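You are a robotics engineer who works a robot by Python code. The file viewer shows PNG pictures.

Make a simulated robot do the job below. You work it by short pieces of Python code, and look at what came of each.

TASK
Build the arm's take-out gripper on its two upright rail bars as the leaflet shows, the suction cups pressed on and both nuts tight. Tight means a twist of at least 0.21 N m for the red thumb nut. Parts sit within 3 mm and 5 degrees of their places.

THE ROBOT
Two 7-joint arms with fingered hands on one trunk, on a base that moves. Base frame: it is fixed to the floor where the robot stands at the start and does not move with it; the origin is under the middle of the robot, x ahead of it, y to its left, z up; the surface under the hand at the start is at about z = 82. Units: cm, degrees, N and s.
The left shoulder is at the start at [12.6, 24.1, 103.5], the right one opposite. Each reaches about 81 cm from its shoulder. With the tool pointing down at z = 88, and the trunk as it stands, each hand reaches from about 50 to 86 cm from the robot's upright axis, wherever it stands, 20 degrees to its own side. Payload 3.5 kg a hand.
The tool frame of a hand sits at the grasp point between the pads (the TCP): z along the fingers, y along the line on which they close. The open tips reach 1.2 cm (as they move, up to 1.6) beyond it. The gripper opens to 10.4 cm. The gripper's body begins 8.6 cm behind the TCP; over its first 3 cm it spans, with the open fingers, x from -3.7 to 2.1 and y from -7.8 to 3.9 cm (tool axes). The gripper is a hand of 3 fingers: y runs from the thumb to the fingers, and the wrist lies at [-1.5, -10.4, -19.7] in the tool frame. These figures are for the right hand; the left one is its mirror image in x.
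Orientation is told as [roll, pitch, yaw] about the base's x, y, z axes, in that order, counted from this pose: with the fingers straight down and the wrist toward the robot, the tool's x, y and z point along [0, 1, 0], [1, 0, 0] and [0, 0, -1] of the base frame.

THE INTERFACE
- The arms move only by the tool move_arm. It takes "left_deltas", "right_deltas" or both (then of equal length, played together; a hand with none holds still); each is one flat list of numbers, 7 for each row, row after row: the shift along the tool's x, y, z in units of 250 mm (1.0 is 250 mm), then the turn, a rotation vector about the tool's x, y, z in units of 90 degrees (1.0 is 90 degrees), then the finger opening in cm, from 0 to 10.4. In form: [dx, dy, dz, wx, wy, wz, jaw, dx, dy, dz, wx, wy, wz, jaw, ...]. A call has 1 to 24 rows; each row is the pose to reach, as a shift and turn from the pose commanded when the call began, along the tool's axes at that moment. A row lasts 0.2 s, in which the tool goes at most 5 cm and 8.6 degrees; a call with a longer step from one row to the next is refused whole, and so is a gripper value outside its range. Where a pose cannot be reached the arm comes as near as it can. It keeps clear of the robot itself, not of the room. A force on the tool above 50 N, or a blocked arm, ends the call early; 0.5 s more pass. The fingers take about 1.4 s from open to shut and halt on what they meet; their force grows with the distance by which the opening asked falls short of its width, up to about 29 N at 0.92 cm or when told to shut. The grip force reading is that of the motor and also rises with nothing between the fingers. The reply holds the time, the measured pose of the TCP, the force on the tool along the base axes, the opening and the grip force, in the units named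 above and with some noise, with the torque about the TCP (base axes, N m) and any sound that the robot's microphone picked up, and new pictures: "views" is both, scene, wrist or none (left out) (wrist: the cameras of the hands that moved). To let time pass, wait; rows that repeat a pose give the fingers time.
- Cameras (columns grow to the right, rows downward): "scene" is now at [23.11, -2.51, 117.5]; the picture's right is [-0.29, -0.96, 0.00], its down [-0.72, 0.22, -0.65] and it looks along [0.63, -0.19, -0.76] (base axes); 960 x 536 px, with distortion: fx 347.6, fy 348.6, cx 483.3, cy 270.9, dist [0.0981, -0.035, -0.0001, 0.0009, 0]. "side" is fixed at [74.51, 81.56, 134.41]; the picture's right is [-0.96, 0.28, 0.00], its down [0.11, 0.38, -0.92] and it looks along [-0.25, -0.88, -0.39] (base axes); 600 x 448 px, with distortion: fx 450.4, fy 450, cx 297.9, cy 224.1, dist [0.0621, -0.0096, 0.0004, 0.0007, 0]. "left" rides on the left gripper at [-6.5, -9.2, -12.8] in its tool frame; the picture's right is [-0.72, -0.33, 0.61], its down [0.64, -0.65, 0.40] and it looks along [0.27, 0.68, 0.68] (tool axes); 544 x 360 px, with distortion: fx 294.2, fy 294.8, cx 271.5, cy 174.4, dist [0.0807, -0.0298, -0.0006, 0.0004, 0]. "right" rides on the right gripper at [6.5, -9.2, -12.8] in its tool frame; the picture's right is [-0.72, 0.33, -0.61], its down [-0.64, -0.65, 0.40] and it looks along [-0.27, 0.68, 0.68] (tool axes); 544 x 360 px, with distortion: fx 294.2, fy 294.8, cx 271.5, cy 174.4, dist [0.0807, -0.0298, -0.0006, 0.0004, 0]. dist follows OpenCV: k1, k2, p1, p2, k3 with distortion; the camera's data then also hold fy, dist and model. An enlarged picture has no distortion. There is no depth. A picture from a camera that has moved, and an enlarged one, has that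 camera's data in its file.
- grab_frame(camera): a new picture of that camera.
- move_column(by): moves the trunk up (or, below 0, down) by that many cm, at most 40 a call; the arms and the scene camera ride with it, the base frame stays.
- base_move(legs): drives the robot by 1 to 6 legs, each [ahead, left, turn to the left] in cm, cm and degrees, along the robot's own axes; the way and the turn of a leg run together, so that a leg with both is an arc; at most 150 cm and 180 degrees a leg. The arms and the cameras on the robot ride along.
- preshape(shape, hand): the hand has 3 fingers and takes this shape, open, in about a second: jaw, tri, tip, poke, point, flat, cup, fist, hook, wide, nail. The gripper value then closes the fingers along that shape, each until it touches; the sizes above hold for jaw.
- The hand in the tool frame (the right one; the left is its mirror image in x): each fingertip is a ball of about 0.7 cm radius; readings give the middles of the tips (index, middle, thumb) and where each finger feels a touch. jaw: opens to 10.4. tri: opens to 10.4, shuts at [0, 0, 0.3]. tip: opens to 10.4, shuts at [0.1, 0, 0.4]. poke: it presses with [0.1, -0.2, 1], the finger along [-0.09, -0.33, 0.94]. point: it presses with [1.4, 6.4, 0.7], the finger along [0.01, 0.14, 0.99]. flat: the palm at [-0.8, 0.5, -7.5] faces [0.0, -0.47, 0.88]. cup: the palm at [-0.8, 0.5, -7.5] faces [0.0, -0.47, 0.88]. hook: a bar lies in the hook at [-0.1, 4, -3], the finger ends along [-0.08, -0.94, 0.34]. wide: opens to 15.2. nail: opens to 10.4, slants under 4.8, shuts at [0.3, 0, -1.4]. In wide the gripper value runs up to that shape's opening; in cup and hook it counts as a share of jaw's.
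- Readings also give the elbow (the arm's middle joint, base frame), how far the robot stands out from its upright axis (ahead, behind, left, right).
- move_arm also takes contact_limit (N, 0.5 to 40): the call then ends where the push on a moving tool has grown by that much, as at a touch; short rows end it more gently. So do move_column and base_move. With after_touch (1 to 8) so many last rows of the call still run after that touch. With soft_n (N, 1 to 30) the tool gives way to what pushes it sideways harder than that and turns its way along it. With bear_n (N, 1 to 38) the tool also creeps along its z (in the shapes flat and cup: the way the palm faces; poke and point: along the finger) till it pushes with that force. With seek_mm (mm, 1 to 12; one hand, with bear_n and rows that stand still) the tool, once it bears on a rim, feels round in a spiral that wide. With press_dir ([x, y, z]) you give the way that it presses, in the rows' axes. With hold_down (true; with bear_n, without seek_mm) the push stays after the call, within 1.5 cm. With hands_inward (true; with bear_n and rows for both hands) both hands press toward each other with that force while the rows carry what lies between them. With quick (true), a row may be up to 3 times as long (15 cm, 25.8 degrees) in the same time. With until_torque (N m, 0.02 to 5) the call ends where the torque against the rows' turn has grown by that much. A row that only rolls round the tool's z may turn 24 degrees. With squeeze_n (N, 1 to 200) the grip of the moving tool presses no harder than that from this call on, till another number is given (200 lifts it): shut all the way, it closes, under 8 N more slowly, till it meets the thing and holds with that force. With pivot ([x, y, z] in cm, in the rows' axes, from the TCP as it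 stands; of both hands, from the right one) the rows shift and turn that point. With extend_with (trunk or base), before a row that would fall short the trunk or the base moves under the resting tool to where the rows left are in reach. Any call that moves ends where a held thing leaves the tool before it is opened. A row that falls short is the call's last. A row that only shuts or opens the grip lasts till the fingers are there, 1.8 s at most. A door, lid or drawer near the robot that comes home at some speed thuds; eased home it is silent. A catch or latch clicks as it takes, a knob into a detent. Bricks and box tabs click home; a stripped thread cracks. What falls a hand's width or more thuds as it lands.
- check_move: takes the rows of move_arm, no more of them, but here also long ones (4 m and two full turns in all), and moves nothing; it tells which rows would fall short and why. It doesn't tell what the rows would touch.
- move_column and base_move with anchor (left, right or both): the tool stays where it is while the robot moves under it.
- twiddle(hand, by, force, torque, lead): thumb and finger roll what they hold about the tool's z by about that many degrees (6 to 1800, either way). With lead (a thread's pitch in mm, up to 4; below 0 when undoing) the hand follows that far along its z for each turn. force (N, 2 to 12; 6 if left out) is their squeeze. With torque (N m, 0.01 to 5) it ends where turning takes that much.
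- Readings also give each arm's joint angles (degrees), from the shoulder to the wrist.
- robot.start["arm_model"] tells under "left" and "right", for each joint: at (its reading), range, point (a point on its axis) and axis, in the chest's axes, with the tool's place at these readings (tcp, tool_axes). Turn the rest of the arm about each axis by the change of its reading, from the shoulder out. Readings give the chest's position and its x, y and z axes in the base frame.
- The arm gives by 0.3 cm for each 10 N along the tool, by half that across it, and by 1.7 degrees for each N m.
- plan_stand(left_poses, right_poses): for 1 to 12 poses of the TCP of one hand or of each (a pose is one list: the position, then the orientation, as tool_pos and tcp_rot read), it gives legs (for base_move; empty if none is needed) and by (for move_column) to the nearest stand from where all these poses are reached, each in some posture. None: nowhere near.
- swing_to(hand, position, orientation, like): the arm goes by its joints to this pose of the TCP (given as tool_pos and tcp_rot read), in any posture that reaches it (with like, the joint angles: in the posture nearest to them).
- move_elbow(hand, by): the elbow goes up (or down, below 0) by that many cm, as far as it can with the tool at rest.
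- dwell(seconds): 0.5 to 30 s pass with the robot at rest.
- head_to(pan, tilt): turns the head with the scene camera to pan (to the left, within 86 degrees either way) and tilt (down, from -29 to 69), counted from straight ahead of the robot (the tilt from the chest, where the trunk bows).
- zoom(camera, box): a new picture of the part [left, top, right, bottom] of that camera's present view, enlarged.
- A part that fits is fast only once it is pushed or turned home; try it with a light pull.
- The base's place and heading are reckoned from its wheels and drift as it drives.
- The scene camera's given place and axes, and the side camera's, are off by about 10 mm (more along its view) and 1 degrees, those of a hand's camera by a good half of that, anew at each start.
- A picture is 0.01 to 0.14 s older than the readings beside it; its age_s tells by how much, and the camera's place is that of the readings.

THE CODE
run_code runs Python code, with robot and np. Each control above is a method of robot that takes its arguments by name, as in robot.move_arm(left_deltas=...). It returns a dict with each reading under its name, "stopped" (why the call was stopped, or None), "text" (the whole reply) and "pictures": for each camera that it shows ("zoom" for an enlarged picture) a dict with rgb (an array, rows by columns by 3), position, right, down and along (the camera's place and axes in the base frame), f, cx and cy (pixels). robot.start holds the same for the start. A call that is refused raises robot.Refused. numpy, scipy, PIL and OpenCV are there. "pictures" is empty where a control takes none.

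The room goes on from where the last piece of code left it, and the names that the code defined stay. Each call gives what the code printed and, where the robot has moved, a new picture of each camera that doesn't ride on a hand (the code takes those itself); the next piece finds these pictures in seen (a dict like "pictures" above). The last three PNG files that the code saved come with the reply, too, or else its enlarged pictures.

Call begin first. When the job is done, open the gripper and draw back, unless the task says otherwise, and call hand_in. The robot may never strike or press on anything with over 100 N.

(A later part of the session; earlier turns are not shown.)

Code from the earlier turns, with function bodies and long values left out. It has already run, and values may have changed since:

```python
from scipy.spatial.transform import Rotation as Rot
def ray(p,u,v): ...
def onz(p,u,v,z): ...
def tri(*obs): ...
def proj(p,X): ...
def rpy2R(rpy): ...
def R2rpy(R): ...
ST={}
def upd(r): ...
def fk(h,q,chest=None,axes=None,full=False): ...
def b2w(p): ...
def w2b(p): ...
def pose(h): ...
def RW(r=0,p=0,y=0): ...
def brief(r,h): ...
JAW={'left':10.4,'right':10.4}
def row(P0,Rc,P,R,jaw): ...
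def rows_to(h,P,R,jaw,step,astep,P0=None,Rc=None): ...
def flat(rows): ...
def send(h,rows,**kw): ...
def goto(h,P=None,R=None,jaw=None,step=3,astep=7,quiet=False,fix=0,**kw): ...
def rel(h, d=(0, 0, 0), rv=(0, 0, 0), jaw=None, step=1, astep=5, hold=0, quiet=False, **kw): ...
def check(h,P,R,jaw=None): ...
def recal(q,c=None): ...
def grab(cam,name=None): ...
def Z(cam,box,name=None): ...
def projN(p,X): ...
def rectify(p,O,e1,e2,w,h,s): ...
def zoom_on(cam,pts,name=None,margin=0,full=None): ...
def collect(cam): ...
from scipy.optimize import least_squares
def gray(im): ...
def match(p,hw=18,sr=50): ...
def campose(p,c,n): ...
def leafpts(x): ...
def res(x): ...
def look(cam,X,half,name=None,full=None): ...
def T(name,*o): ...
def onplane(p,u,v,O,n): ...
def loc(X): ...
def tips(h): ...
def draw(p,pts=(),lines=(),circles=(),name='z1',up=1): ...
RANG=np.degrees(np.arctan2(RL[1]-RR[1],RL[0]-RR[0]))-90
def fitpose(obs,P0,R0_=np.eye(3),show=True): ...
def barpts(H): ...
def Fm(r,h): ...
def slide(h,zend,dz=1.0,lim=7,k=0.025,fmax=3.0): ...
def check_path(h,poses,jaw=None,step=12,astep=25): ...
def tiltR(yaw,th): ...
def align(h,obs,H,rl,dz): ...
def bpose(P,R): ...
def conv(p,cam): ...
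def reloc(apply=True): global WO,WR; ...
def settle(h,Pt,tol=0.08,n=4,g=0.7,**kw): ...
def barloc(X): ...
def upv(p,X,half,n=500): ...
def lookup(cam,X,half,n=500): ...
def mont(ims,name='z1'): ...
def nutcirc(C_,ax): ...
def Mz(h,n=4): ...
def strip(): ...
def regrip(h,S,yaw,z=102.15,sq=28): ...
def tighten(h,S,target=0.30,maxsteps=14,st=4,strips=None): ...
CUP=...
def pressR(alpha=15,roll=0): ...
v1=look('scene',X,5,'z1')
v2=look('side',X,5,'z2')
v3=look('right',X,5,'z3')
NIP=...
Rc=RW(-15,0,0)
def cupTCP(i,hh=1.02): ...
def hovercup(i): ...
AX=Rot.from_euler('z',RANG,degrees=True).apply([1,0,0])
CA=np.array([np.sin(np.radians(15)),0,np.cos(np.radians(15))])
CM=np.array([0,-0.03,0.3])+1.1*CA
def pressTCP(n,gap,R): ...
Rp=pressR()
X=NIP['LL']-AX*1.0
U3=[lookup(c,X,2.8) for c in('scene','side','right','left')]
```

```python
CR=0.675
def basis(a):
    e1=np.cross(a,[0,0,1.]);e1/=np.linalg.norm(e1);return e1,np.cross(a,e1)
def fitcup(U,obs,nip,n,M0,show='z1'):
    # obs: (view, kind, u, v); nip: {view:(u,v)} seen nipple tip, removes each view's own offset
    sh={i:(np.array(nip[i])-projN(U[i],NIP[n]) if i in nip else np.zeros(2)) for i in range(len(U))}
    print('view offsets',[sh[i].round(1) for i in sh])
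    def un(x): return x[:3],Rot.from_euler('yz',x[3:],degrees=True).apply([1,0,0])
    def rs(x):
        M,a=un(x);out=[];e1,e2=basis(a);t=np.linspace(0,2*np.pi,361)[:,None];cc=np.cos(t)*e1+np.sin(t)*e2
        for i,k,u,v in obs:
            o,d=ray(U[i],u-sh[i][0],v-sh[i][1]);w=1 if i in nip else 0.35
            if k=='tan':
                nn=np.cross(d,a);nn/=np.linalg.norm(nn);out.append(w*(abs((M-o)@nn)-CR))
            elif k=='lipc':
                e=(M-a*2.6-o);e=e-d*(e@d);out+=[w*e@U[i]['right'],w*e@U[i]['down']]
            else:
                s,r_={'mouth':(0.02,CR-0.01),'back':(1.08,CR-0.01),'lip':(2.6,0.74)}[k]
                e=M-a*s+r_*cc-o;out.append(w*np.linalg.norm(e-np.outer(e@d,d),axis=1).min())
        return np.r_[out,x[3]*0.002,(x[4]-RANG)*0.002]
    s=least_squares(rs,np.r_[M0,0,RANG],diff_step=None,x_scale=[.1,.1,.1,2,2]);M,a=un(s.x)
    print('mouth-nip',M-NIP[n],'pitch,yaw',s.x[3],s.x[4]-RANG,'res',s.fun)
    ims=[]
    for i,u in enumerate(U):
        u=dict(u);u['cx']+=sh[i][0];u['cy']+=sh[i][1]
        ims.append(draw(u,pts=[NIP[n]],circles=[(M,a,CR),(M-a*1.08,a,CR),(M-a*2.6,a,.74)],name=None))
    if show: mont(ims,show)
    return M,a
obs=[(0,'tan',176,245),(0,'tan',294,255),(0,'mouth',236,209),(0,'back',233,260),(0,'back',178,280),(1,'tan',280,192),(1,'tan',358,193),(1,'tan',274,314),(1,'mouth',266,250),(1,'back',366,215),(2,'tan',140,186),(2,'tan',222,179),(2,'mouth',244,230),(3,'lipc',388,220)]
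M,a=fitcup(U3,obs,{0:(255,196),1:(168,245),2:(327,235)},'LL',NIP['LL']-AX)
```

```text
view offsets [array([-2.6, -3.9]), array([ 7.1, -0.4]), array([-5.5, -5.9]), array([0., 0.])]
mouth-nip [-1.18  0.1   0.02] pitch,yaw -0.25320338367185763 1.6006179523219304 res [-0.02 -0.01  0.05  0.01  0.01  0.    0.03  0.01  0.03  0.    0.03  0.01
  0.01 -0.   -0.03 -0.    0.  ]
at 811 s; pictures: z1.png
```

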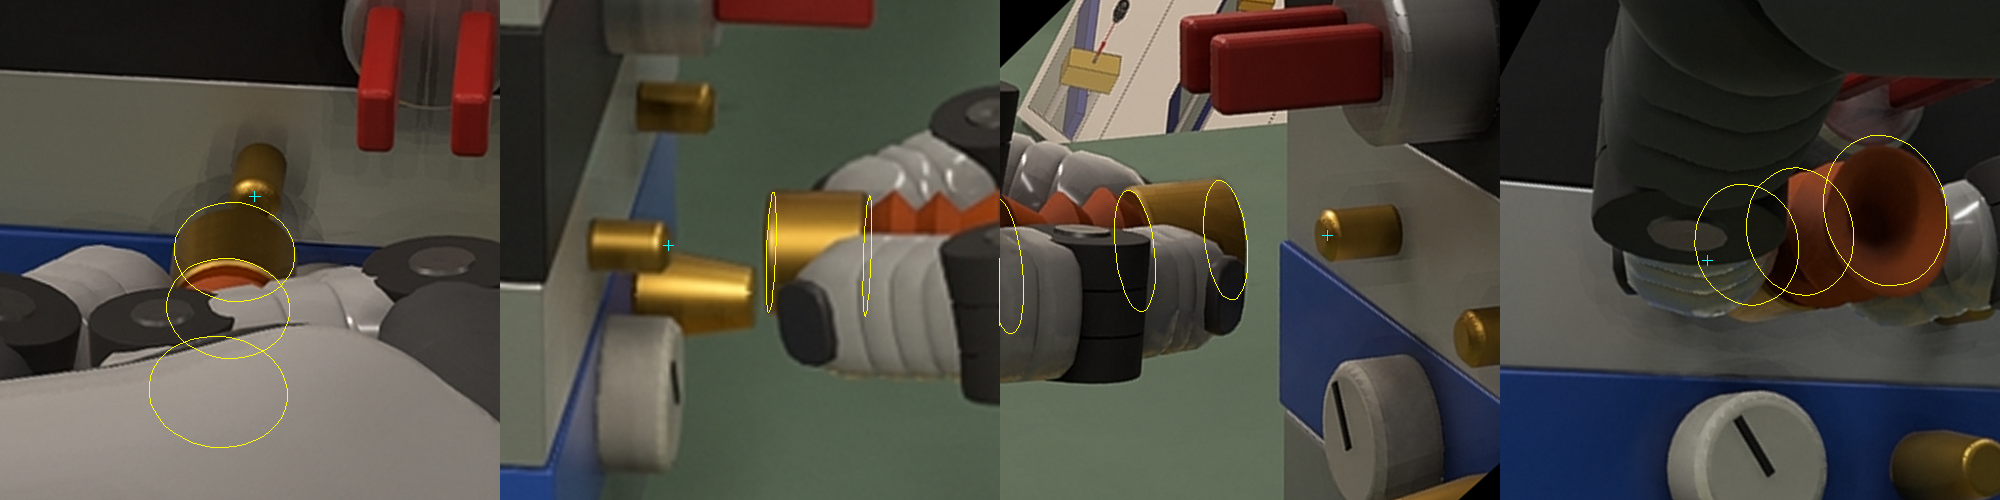

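```python
P,R=pose('left');tg=P+(NIP['LL']-AX*0.25-M)
r=rel('left',tg-P,rv=(0,0,-0.8),step=0.3,contact_limit=2.5)
settle('left',tg,tol=0.05,n=4)
print(pose('left')[0]-tg)
X=NIP['LL']-AX*0.3
U3=[lookup(c,X,2.0) for c in('scene','side','right')]
mont([draw(u,lines=[(NIP['LL']-AX*2,NIP['LL']+AX)],name=None) for u in U3],'z1')
```

```text
t=812.3 left P=[59.31  3.82 94.23] rpy=[ 74.7    0.2  -89.21] F=[-0.35  0.72  0.  ] M=[-0.01 -0.04  0.  ] w=1.69 gf=6.8 q=[115.1, 41.0, -102.0, 126.4, 8.6, -47.1, 10.2] stop=None | left_touch: [[0.04, 0.73, 0.25], -, [-0.06, -0.69, 0.22]] ; left joints allow a turn about the tool's z of: [240.0, -210.0]
settle 3 [ 0.08 -0.07  0.01]
[ 0.08 -0.07  0.01]
at 814 s; pictures: scene, side, z1.png
```

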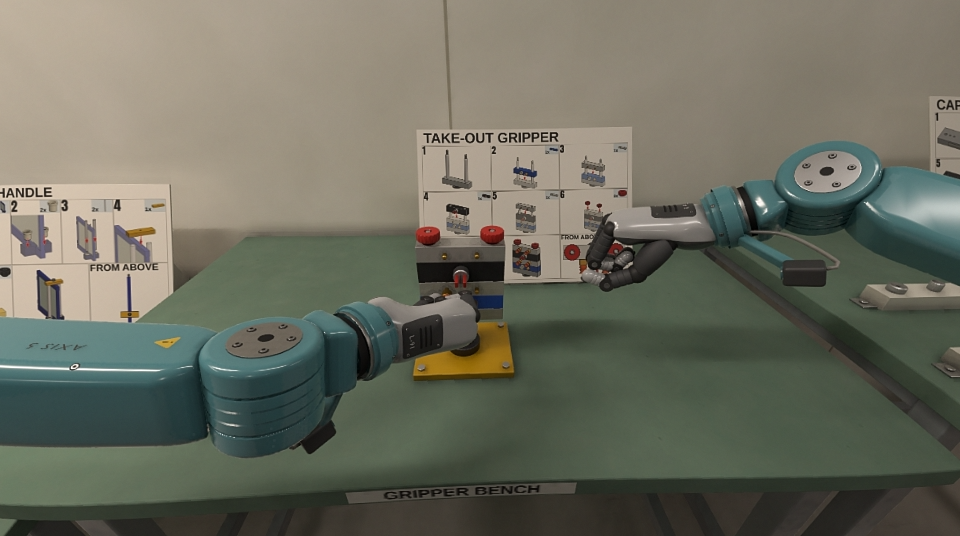

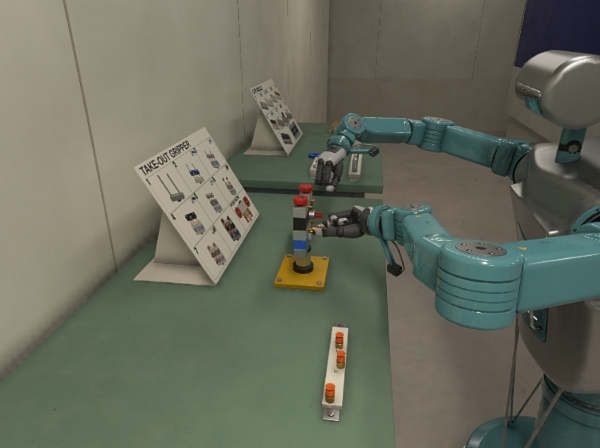

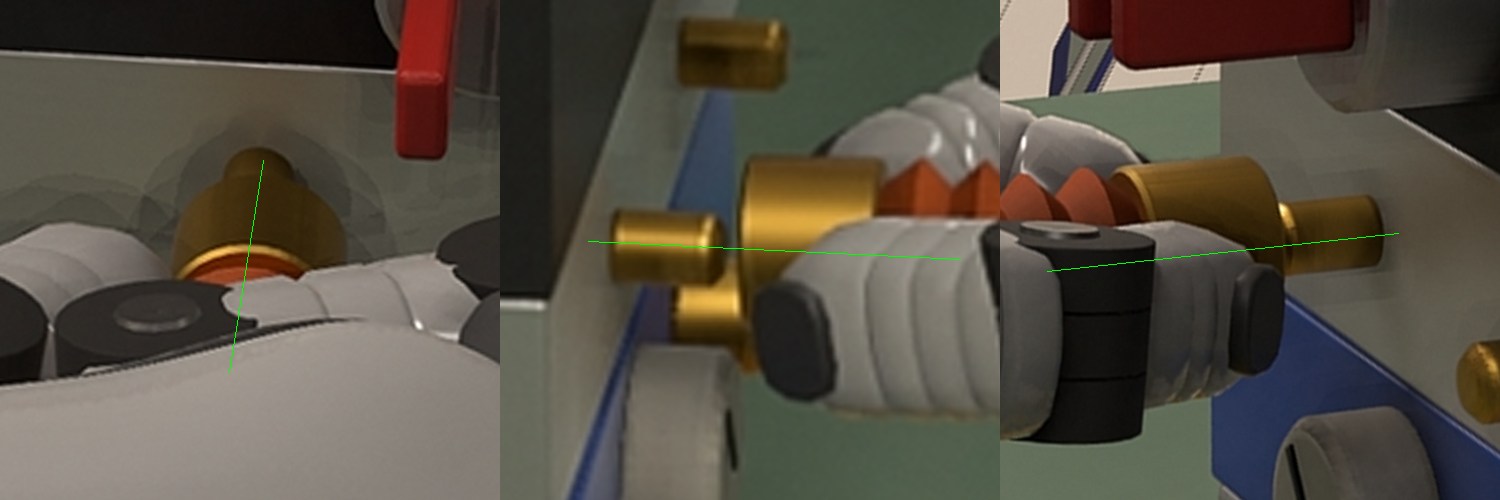

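```python
P0c=pose('left')[0]
r=rel('left',(0.1,0.07,-0.01),hold=1)
r=rel('left',AX*1.1,step=0.1,contact_limit=2.5,hold=2)
print(pose('left')[0]-P0c)
U3=[lookup(c,X,2.0) for c in('scene','side','right')]
mont([draw(u,lines=[(NIP['LL']-AX*2,NIP['LL']+AX)],name=None) for u in U3],'z1')
```

```text
t=814.7 left P=[59.7   3.94 94.26] rpy=[ 74.7    0.1  -89.21] F=[-0.04  0.76  0.1 ] M=[ 0.01 -0.04  0.  ] w=1.69 gf=7.0 q=[115.0, 41.1, -101.9, 125.8, 8.7, -46.4, 10.0] stop=None | left_touch: [[-0.01, 0.71, 0.2], -, [0.0, -0.61, 0.19]] ; left joints allow a turn about the tool's z of: [240.0, -210.0]
t=818.1 left P=[60.53  3.91 94.3 ] rpy=[ 74.8    0.1  -89.21] F=[-0.4   0.36  1.  ] M=[-0.01  0.04 -0.01] w=1.56 gf=6.8 q=[114.9, 40.7, -101.8, 123.7, 9.0, -44.7, 9.5] stop=stopped in row 14 (left hand): the force on the tool changed by as much as was asked; the commanded pose now lies on the row's line, as far along as the tool got | left_mean force: [-1.24, 1.97, 0.26] ; left_touch: [[-0.05, 0.72, 0.27], -, [0.0, -0.67, 0.09]] ; right_mean force: [0.12, -0.3, 0.06] ; left joints allow a turn about the tool's z of: [230.0, -210.0] ; stopped in row 14 (left hand): the force on the tool changed by as much as was asked; the commanded pose now lies on the row's line, as far along as the tool got
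[ 0.97  0.09 -0.08]
at 818 s; pictures: scene, side, z1.png
```

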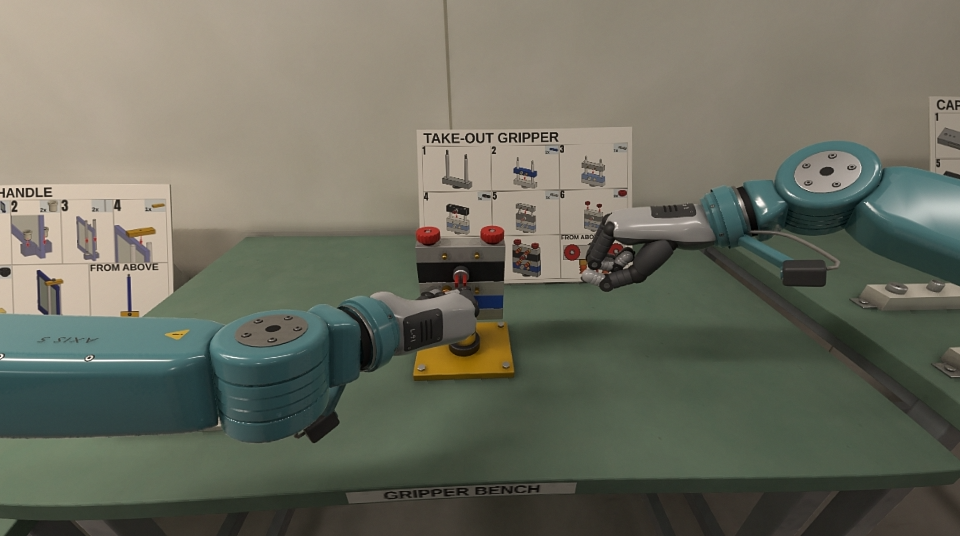

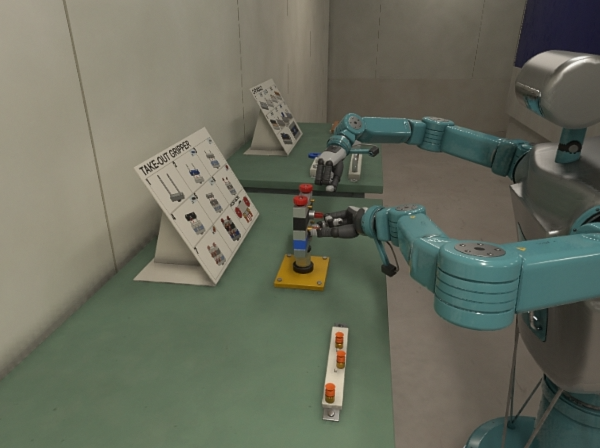

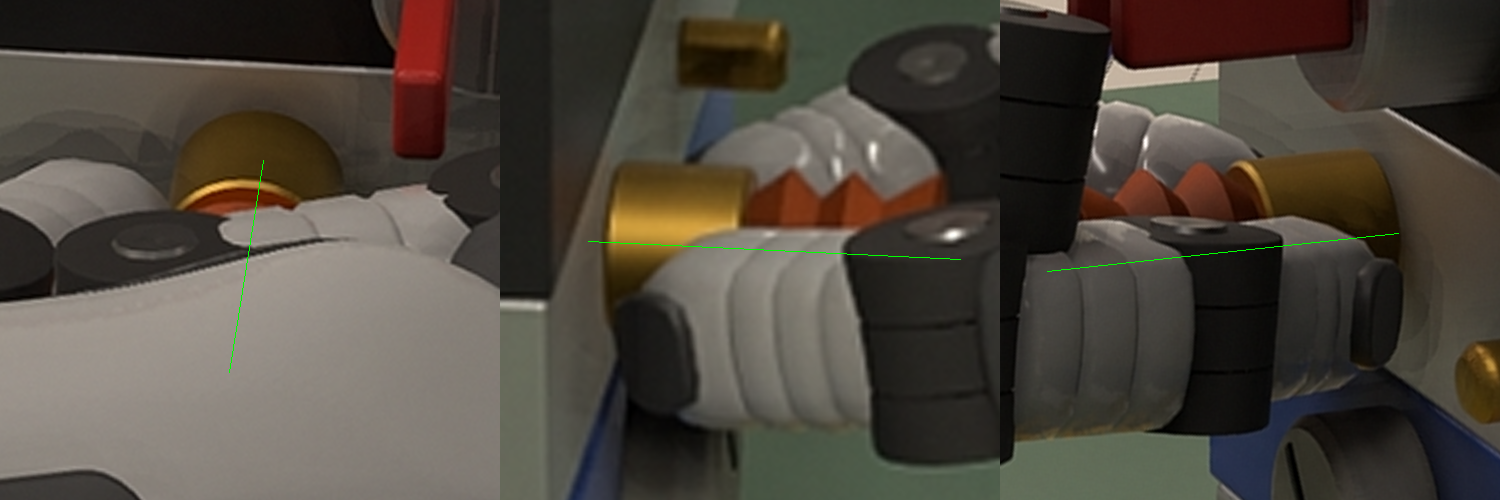

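```python
def bear(h,n,d,rows=8,**kw):
    P,R=pose(h);r=send(h,[[0]*6+[JAW[h]]]*rows,bear_n=n,press_dir=[float(x) for x in R.T@d],**kw);brief(r,h);return r
r=bear('left',5,AX,squeeze_n=12)
pa=[lookup(c,X,2.0) for c in('scene','side','right')]
r=bear('left',10,AX)
U3=[lookup(c,X,2.0) for c in('scene','side','right')]
mont([u['rgb'] for u in pa],'z1');mont([u['rgb'] for u in U3],'z2')
```

```text
t=819.8 left P=[60.64  3.87 94.21] rpy=[ 74.7    0.1  -89.21] F=[-4.85  2.86 -0.4 ] M=[-0.02  0.02  0.01] w=1.27 gf=11.3 q=[114.8, 40.7, -101.7, 123.4, 9.1, -44.4, 9.5] stop=None | left_mean force: [-2.9, 3.38, 0.63] ; left_touch: [[-0.08, 0.58, 0.2], -, [0.01, -0.8, 0.25]] ; right_mean force: [-0.1, 0.06, -0.13] ; left joints allow a turn about the tool's z of: [230.0, -210.0] ; heard: snap
t=821.6 left P=[60.81  4.   94.2 ] rpy=[ 74.6    0.1  -89.31] F=[-10.89   2.68  -0.5 ] M=[0.01 0.   0.05] w=1.27 gf=12.3 q=[114.7, 40.6, -101.7, 123.0, 9.2, -44.0, 9.3] stop=None | left_mean force: [-6.91, 6.54, -0.68] ; left_touch: [[-0.14, 0.57, 0.18], -, [0.16, -0.86, 0.35]] ; right_mean force: [0.0, -0.07, 0.02] ; left joints allow a turn about the tool's z of: [230.0, -220.0]
at 822 s; pictures: scene, side, z1.png, z2.png
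```

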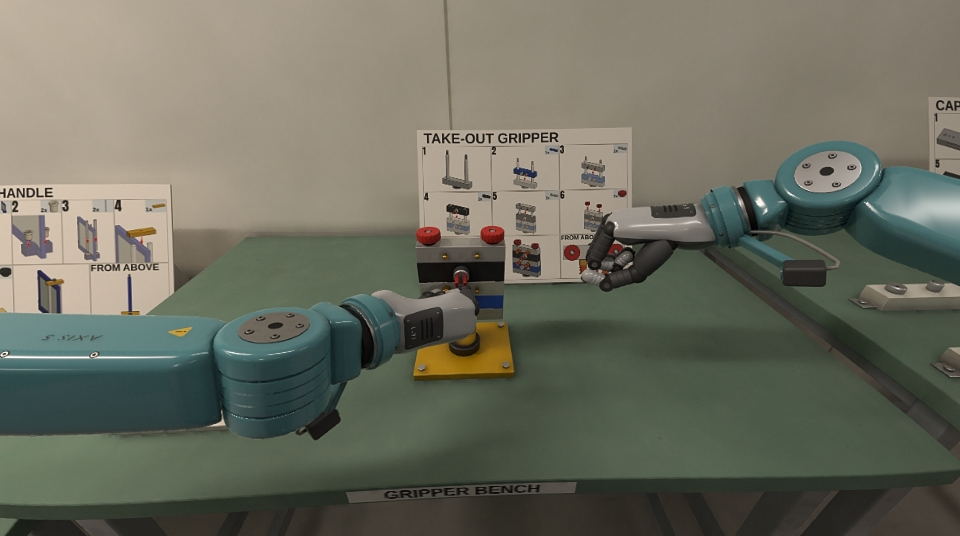

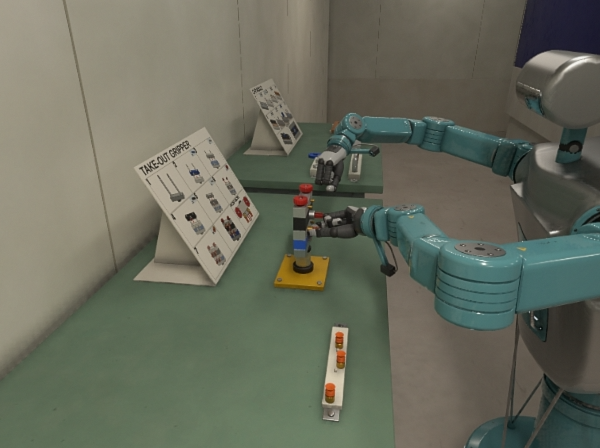

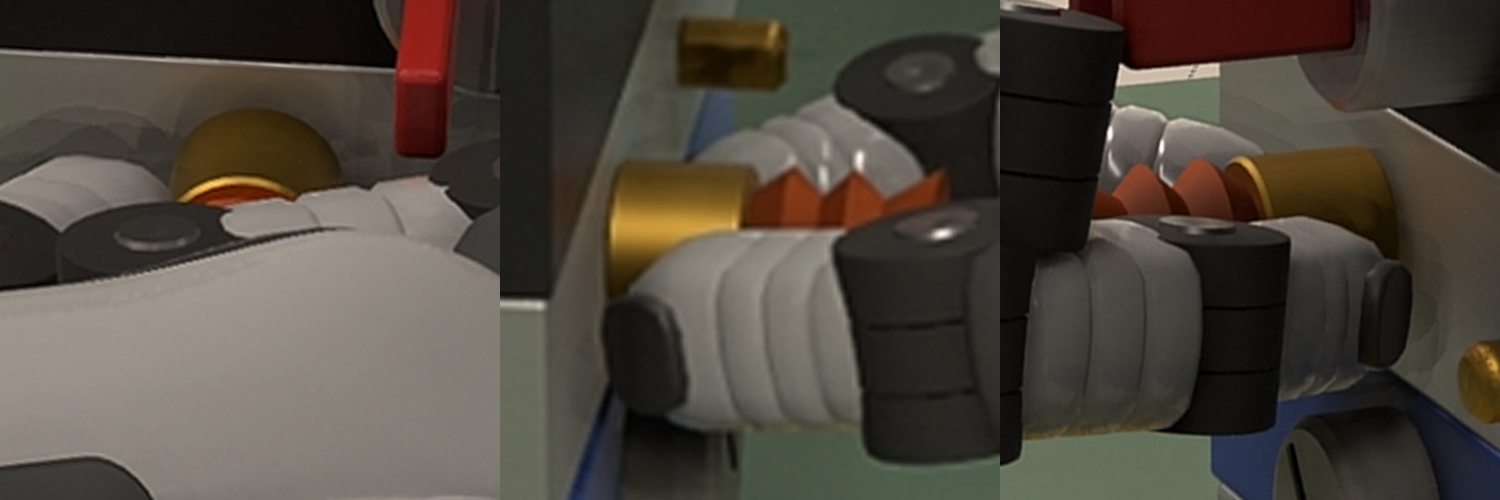

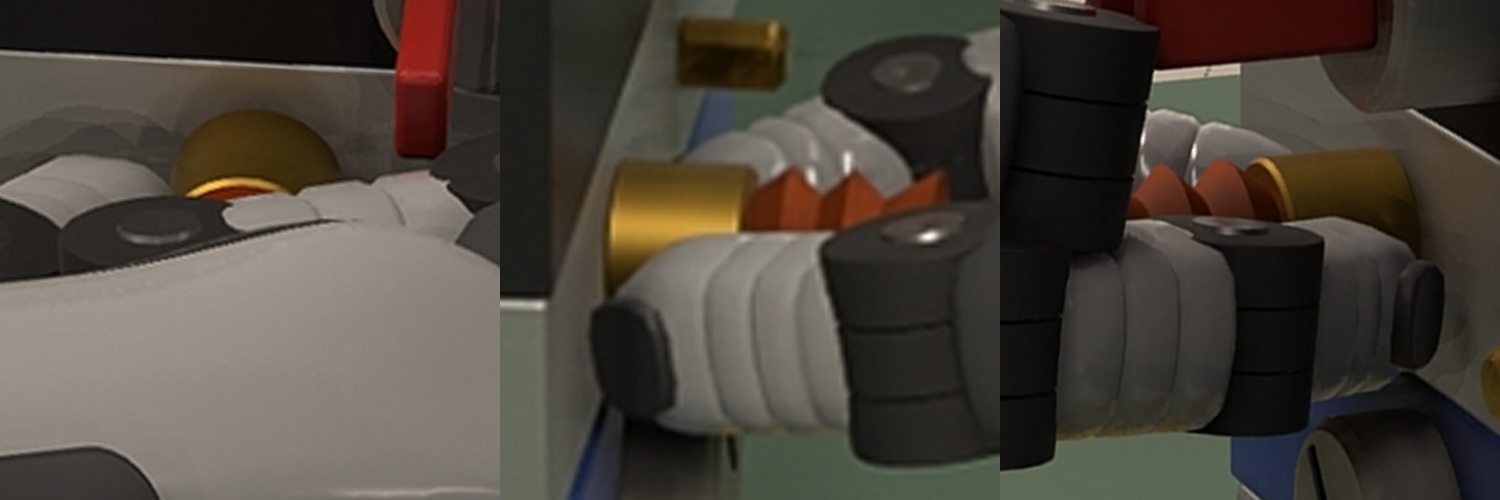

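```python
def pulltest(h,fp=1.5):
    r=rel(h,hold=2,quiet=True)
    for i in range(10):
        F_=Fm(r,h);print(pose(h)[0],F_)
        if F_@AX>fp: break
        d=-AX*np.clip(0.05-0.02*(F_@AX),0.05,0.2)+np.clip((F_-AX*(F_@AX))*0.012,-0.06,0.06)
        r=rel(h,d,hold=3,quiet=True)
        ex=[l for l in r['text'].split('\n') if 'heard' in l]
        if ex: print(ex)
pulltest('left')
r=rel('left',jaw=2.2,hold=2)
r=rel('left',-AX*4,step=0.6,contact_limit=3)
U3=[lookup(c,NIP['LL']-AX*0.5,2.8) for c in('scene','side','right')];mont([u['rgb'] for u in U3],'z1')
reloc(False)
```

```text
[60.81  4.   94.2 ] [-10.45   2.98  -0.42]
[60.81  4.   94.18] [-6.99  2.56 -0.67]
[60.76  4.02 94.19] [-2.13  1.04 -0.53]
[60.68  4.07 94.26] [0.25 1.02 0.68]
[60.68  4.08 94.27] [-0.07  0.64  0.04]
[60.68  4.08 94.27] [0.38 0.81 0.1 ]
[60.65  4.08 94.26] [ 1.55  0.01 -0.01]
t=829.4 left P=[60.56  4.06 94.31] rpy=[ 74.7    0.   -89.31] F=[ 0.13 -0.72  0.  ] M=[-0.01  0.05  0.  ] w=2.3 gf=0.0 q=[114.6, 40.9, -101.5, 123.8, 9.1, -44.7, 9.2] stop=None | left_mean force: [0.43, 0.07, 0.06] ; right_mean force: [0.02, 0.06, -0.1] ; left joints allow a turn about the tool's z of: [230.0, -210.0]
t=831.4 left P=[56.64  3.96 94.22] rpy=[ 74.7    0.   -89.31] F=[ 0.04 -0.54 -0.1 ] M=[-0.02  0.   -0.04] w=2.24 gf=0.0 q=[113.7, 42.4, -100.6, 132.6, 8.2, -52.2, 9.7] stop=None | left joints allow a turn about the tool's z of: [240.0, -200.0]
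reloc 116 [-0.    0.02 -0.01] rms 0.09541083478130599
at 831 s; pictures: scene, side, z1.png
```

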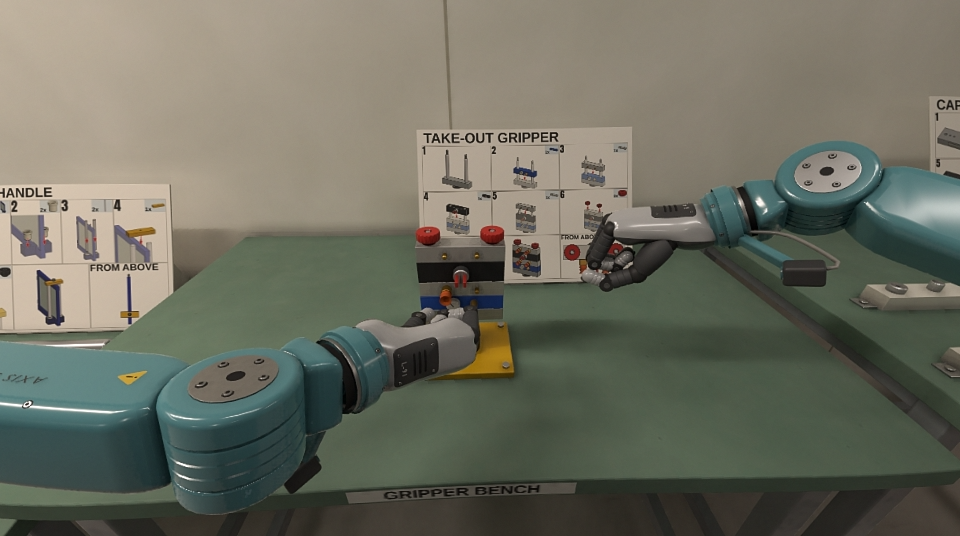

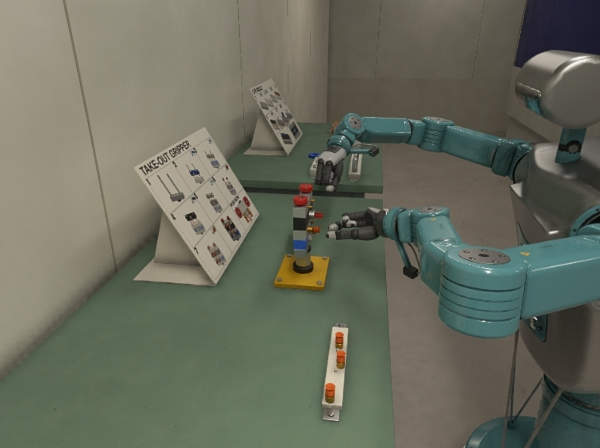

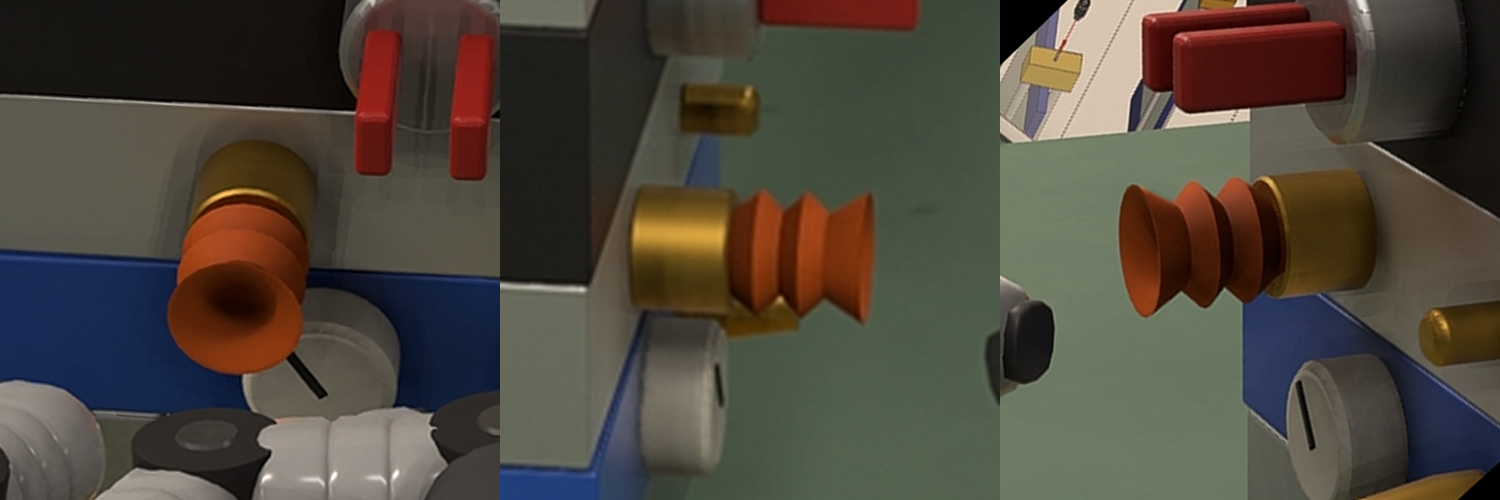

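```python
def backtorack(i):
    goto('left',[54,12,97],pressR(),step=2,quiet=True)
    goto('left',[52,24,96],Rc,step=2,astep=6,quiet=True)
    upd(robot.head_to(pan=35,tilt=45))
    hovercup(i)
    X=CUP[i]-[0,0,1]
    U3=[lookup(c,X,3) for c in('scene','side','left')]
    mont([draw(u,circles=[(t,None,.7) for t in tips('left')[[0,2]]]+[(CUP[i],[0,0,1],.72)],name=None) for u in U3],'z1')
backtorack(1)
```

```text
settle 1 [-0.05 -0.06  0.09]
t=843.3 left P=[52.9  28.38 84.39] rpy=[-14.8    0.1   -0.21] F=[ 0.53 -0.41 -0.3 ] M=[ 0.02  0.01 -0.03] w=2.66 gf=0.1 q=[111.0, 76.9, -93.2, 121.0, 71.2, -54.7, 55.4] stop=None | left joints allow a turn about the tool's z of: [200.0, -160.0]
settle 3 [-0.13 -0.04 -0.02]
[[ 1.99 -0.12 -1.59]
 [-0.38  2.09  3.09]
 [-2.31  0.03 -1.49]]
at 845 s; pictures: scene, side, z1.png
```

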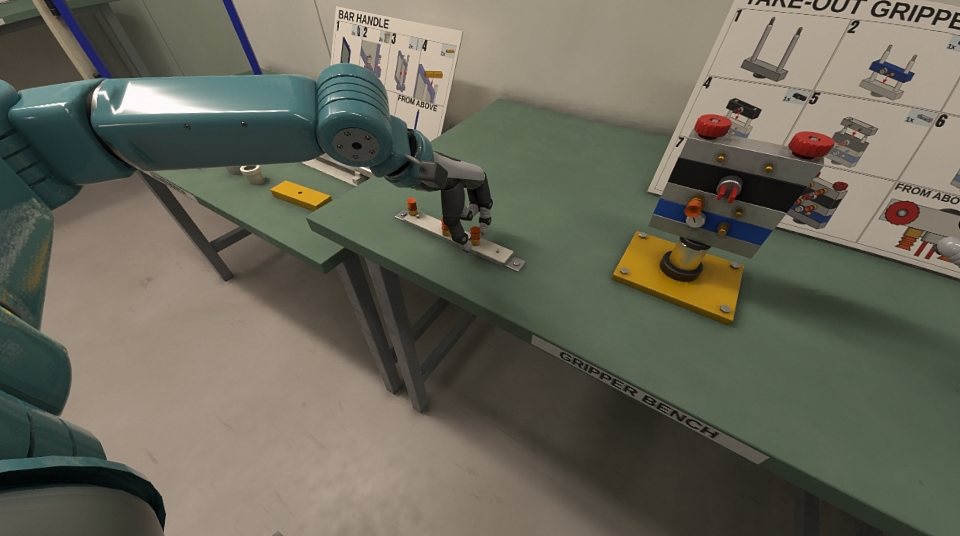

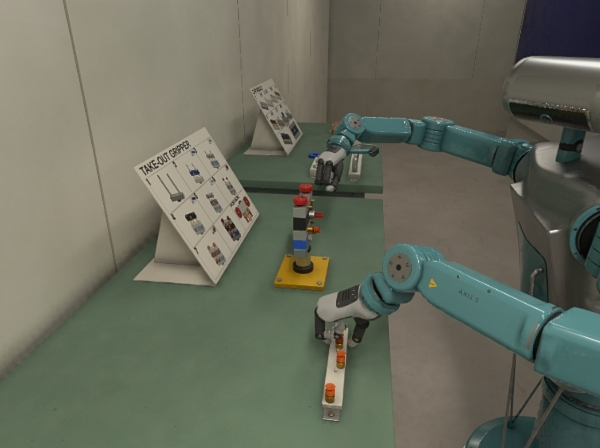

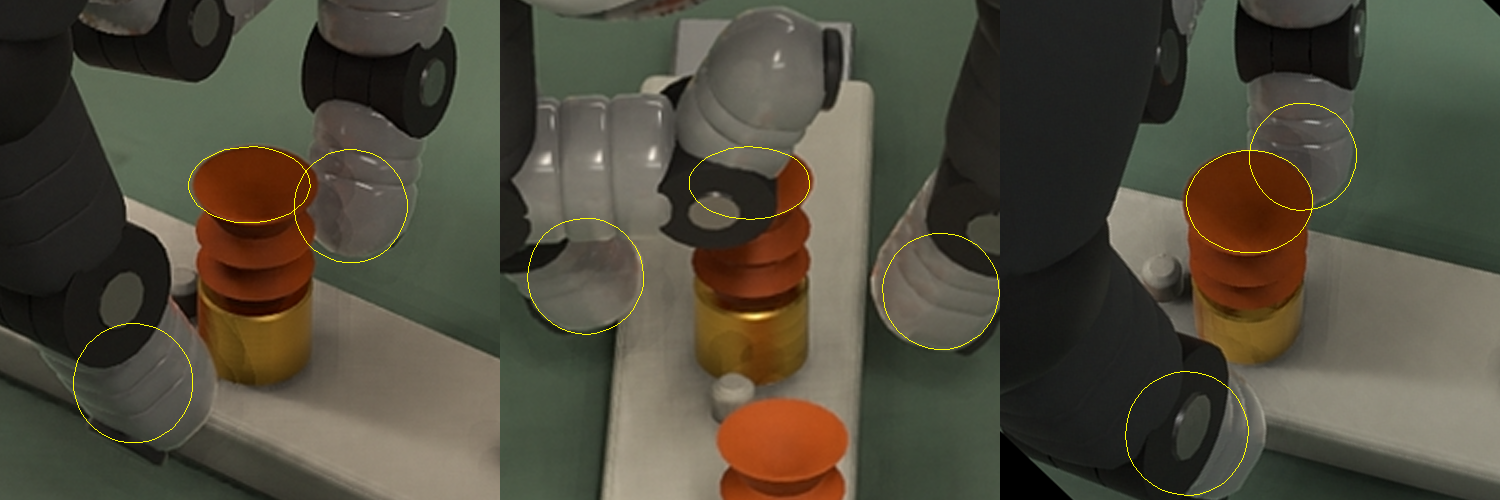

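```python
def pinchcup(i):
    r=rel('left',jaw=2.0,hold=1,quiet=True)
    for k in range(4):
        e=cupTCP(i)+[-0.02,0,0]-pose('left')[0]
        if abs(e[0])<0.06 and abs(e[1])<0.12 and abs(e[2])<0.15: break
        rel('left',e*0.7,quiet=True)
    print('err',pose('left')[0]-cupTCP(i))
    r=rel('left',jaw=0,hold=3,squeeze_n=7)
    r=rel('left',(0,0,1.2),step=0.3,hold=1,quiet=True)
    r=rel('left',(0,0,2.5),step=0.8,hold=2)
    X=pose('left')[0]
    U3=[lookup(c,X,3) for c in('scene','side','left')];mont([u['rgb'] for u in U3],'z3')
    return r
def tonipple(n,Rp):
    global U3
    goto('left',[52,24,96],Rc,step=2,quiet=True)
    goto('left',[54,12,97],Rp,step=2,astep=5,quiet=True)
    goto('left',pressTCP(n,5,Rp),Rp,step=1.5,quiet=True)
    r=goto('left',pressTCP(n,1.0,Rp),Rp,step=0.8,contact_limit=2.5)
    upd(robot.head_to(pan=0,tilt=30))
    X=NIP[n]-AX*1.0
    U3=[lookup(c,X,2.8) for c in('scene','side','right','left')];mont([u['rgb'] for u in U3[:2]],'z1');mont([u['rgb'] for u in U3[2:]],'z2')
r=pinchcup(1)
assert r['left_touch'][0] is not None and 1.0<r['left_grip_width']<2.0
tonipple('LR',pressR(15,8))
```

```text
err [-0.02  0.1  -0.04]
t=849.5 left P=[52.61 28.29 84.41] rpy=[-14.8    0.    -0.21] F=[0.36 0.18 0.  ] M=[0.02 0.03 0.  ] w=1.02 gf=6.5 q=[110.7, 77.1, -93.0, 121.4, 70.9, -54.7, 55.7] stop=None | left_mean force: [-0.02, 0.17, 0.09] ; left_touch: [[0.07, 0.56, 0.41], -, [0.05, -0.79, 0.16]] ; right_mean force: [0.03, -0.03, -0.15] ; left joints allow a turn about the tool's z of: [200.0, -160.0]
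t=852.1 left P=[52.56 28.35 88.07] rpy=[-14.8    0.    -0.21] F=[ 0.67 -0.45 -0.4 ] M=[ 0.03  0.05 -0.04] w=1.02 gf=7.5 q=[114.1, 76.9, -89.3, 121.0, 76.4, -60.1, 53.6] stop=None | left_mean force: [0.02, -0.21, 0.12] ; left_touch: [[0.02, 0.62, 0.45], -, [-0.01, -0.8, 0.18]] ; right_mean force: [-0.19, -0.08, -0.37] ; left joints allow a turn about the tool's z of: [190.0, -140.0]
t=864.1 left P=[58.83 -0.14 94.29] rpy=[ 74.8    8.2  -89.41] F=[-0.17  0.58  0.4 ] M=[0.   0.01 0.02] w=0.93 gf=7.7 q=[116.2, 31.0, -100.5, 123.1, 17.4, -54.8, 1.8] stop=None | left_touch: [[-0.13, 0.62, 0.41], -, [-0.07, -0.67, 0.21]] ; left joints allow a turn about the tool's z of: [210.0, -190.0]
at 866 s; pictures: scene, side, z3.png, z1.png, z2.png
```

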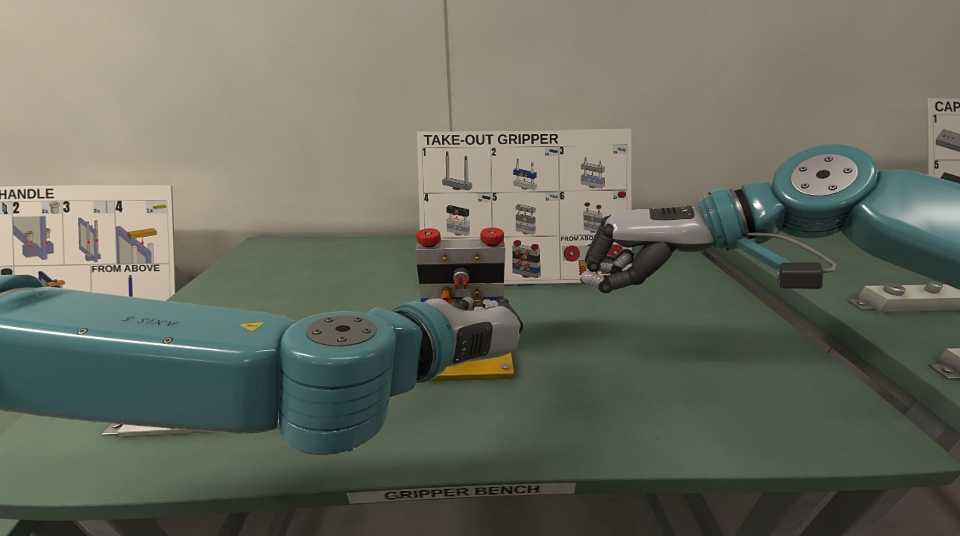

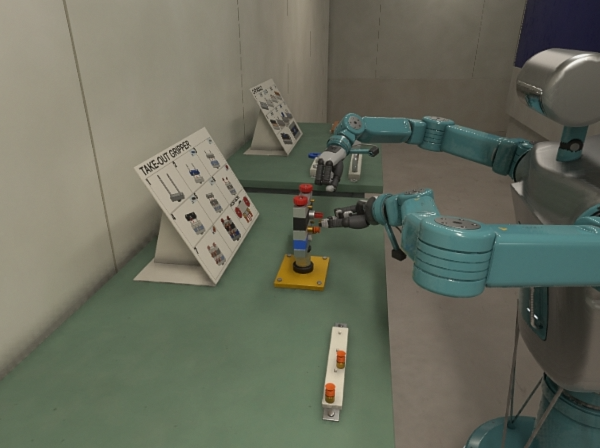

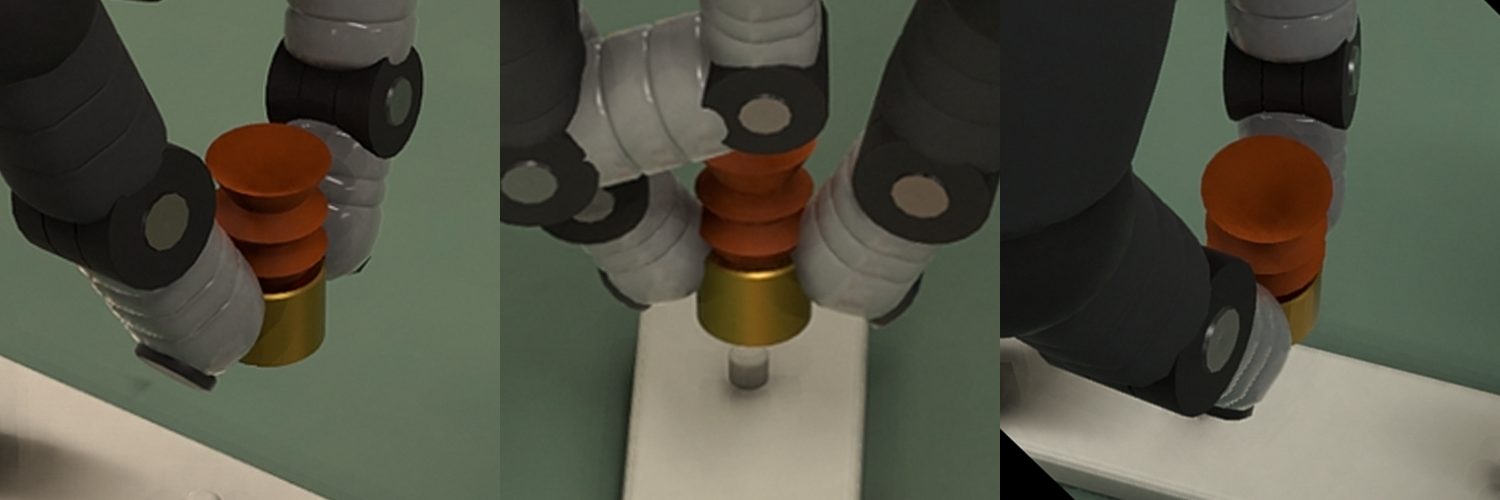

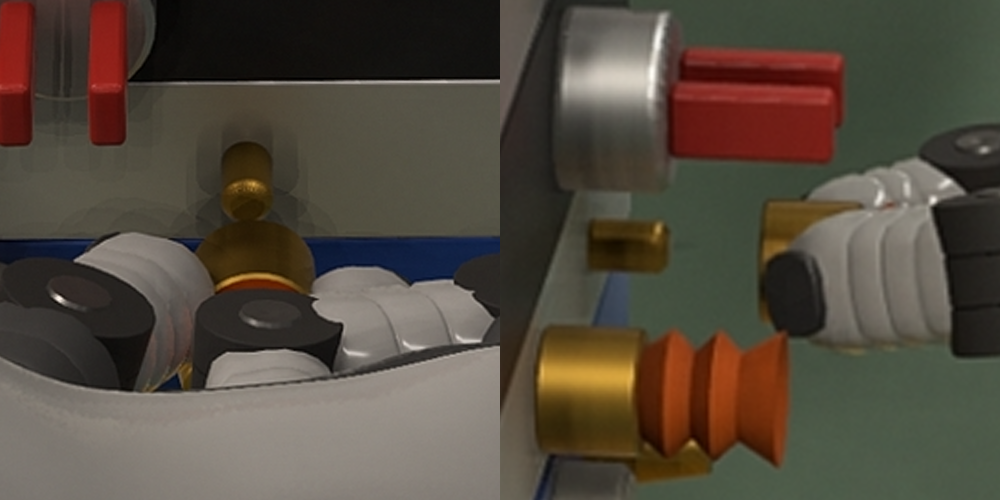

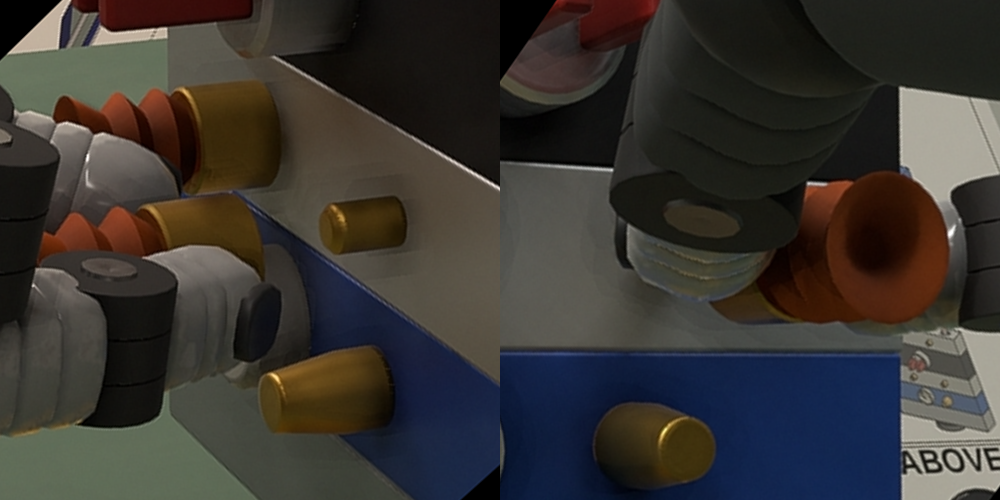

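```python
obs=[(0,'tan',315,268),(0,'mouth',254,220),(0,'mouth',203,248),(0,'back',255,274),(1,'tan',274,200),(1,'tan',355,203),(1,'mouth',260,245),(1,'tan',268,323),(2,'tan',152,202),(2,'tan',235,193),(2,'mouth',263,245),(3,'lipc',387,245)]
M,a=fitcup(U3,obs,{0:(247,193),1:(168,246),2:(330,229)},'LR',NIP['LR']-AX)
```

```text
view offsets [array([-1.1, -6.2]), array([7.2, 0.3]), array([-0.9, -9.7]), array([0., 0.])]
mouth-nip [-1.12 -0.11 -0.17] pitch,yaw 0.11737443859438193 -2.4808322335713715 res [-0.02  0.07  0.04  0.06  0.01  0.03  0.03  0.02  0.05  0.05  0.05  0.01
  0.01  0.   -0.  ]
at 866 s; pictures: z1.png
```

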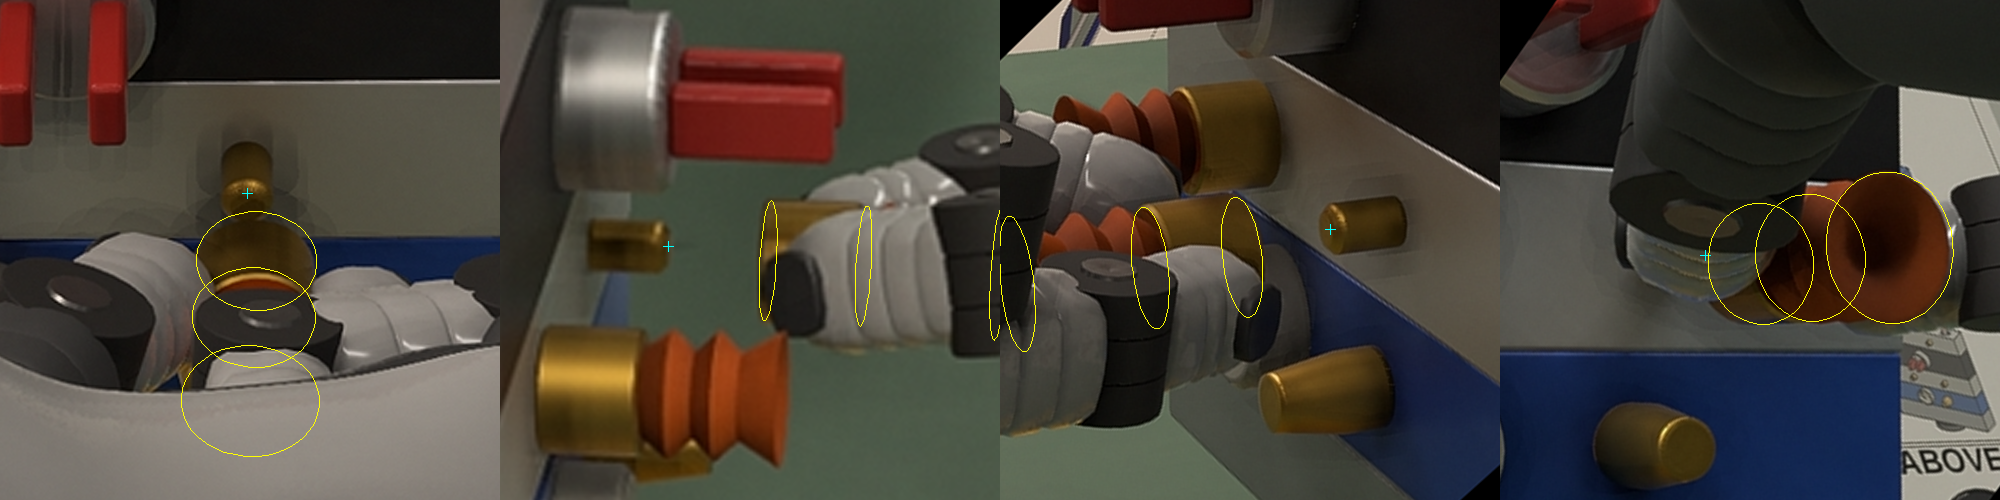

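```python
def close_in(n,M,rv=(0,0,0)):
    global U3
    P,R=pose('left');Q=Rot.from_rotvec(np.radians(rv)).as_matrix();tg=P+(NIP[n]-AX*0.28-(P+Q@(M-P)))
    r=rel('left',tg-P,rv=rv,step=0.3,contact_limit=2.5)
    for k in range(5):
        e=tg-pose('left')[0]
        if np.abs(e[1:]).max()<0.05 and abs(e[0])<0.12: break
        rel('left',e*0.7,quiet=True)
    print('err',pose('left')[0]-tg)
    U3=[lookup(c,NIP[n]-AX*0.3,2.0) for c in('scene','side','right')]
    mont([draw(u,lines=[(NIP[n]-AX*2,NIP[n]+AX)],name=None) for u in U3],'z1')
close_in('LR',M+[0,0.02,0],(0,0,1.2))
```

```text
t=866.5 left P=[59.59 -0.11 94.55] rpy=[ 75.     8.5  -88.01] F=[-1.12 -0.21  0.4 ] M=[ 0.01 -0.02 -0.01] w=0.93 gf=6.7 q=[116.5, 30.1, -100.4, 121.3, 18.3, -55.1, 1.4] stop=None | left_touch: [[-0.16, 0.59, 0.36], -, [-0.05, -0.68, 0.24]] ; left joints allow a turn about the tool's z of: [210.0, -190.0]
err [-0.01  0.02 -0.02]
at 869 s; pictures: scene, side, z1.png
```

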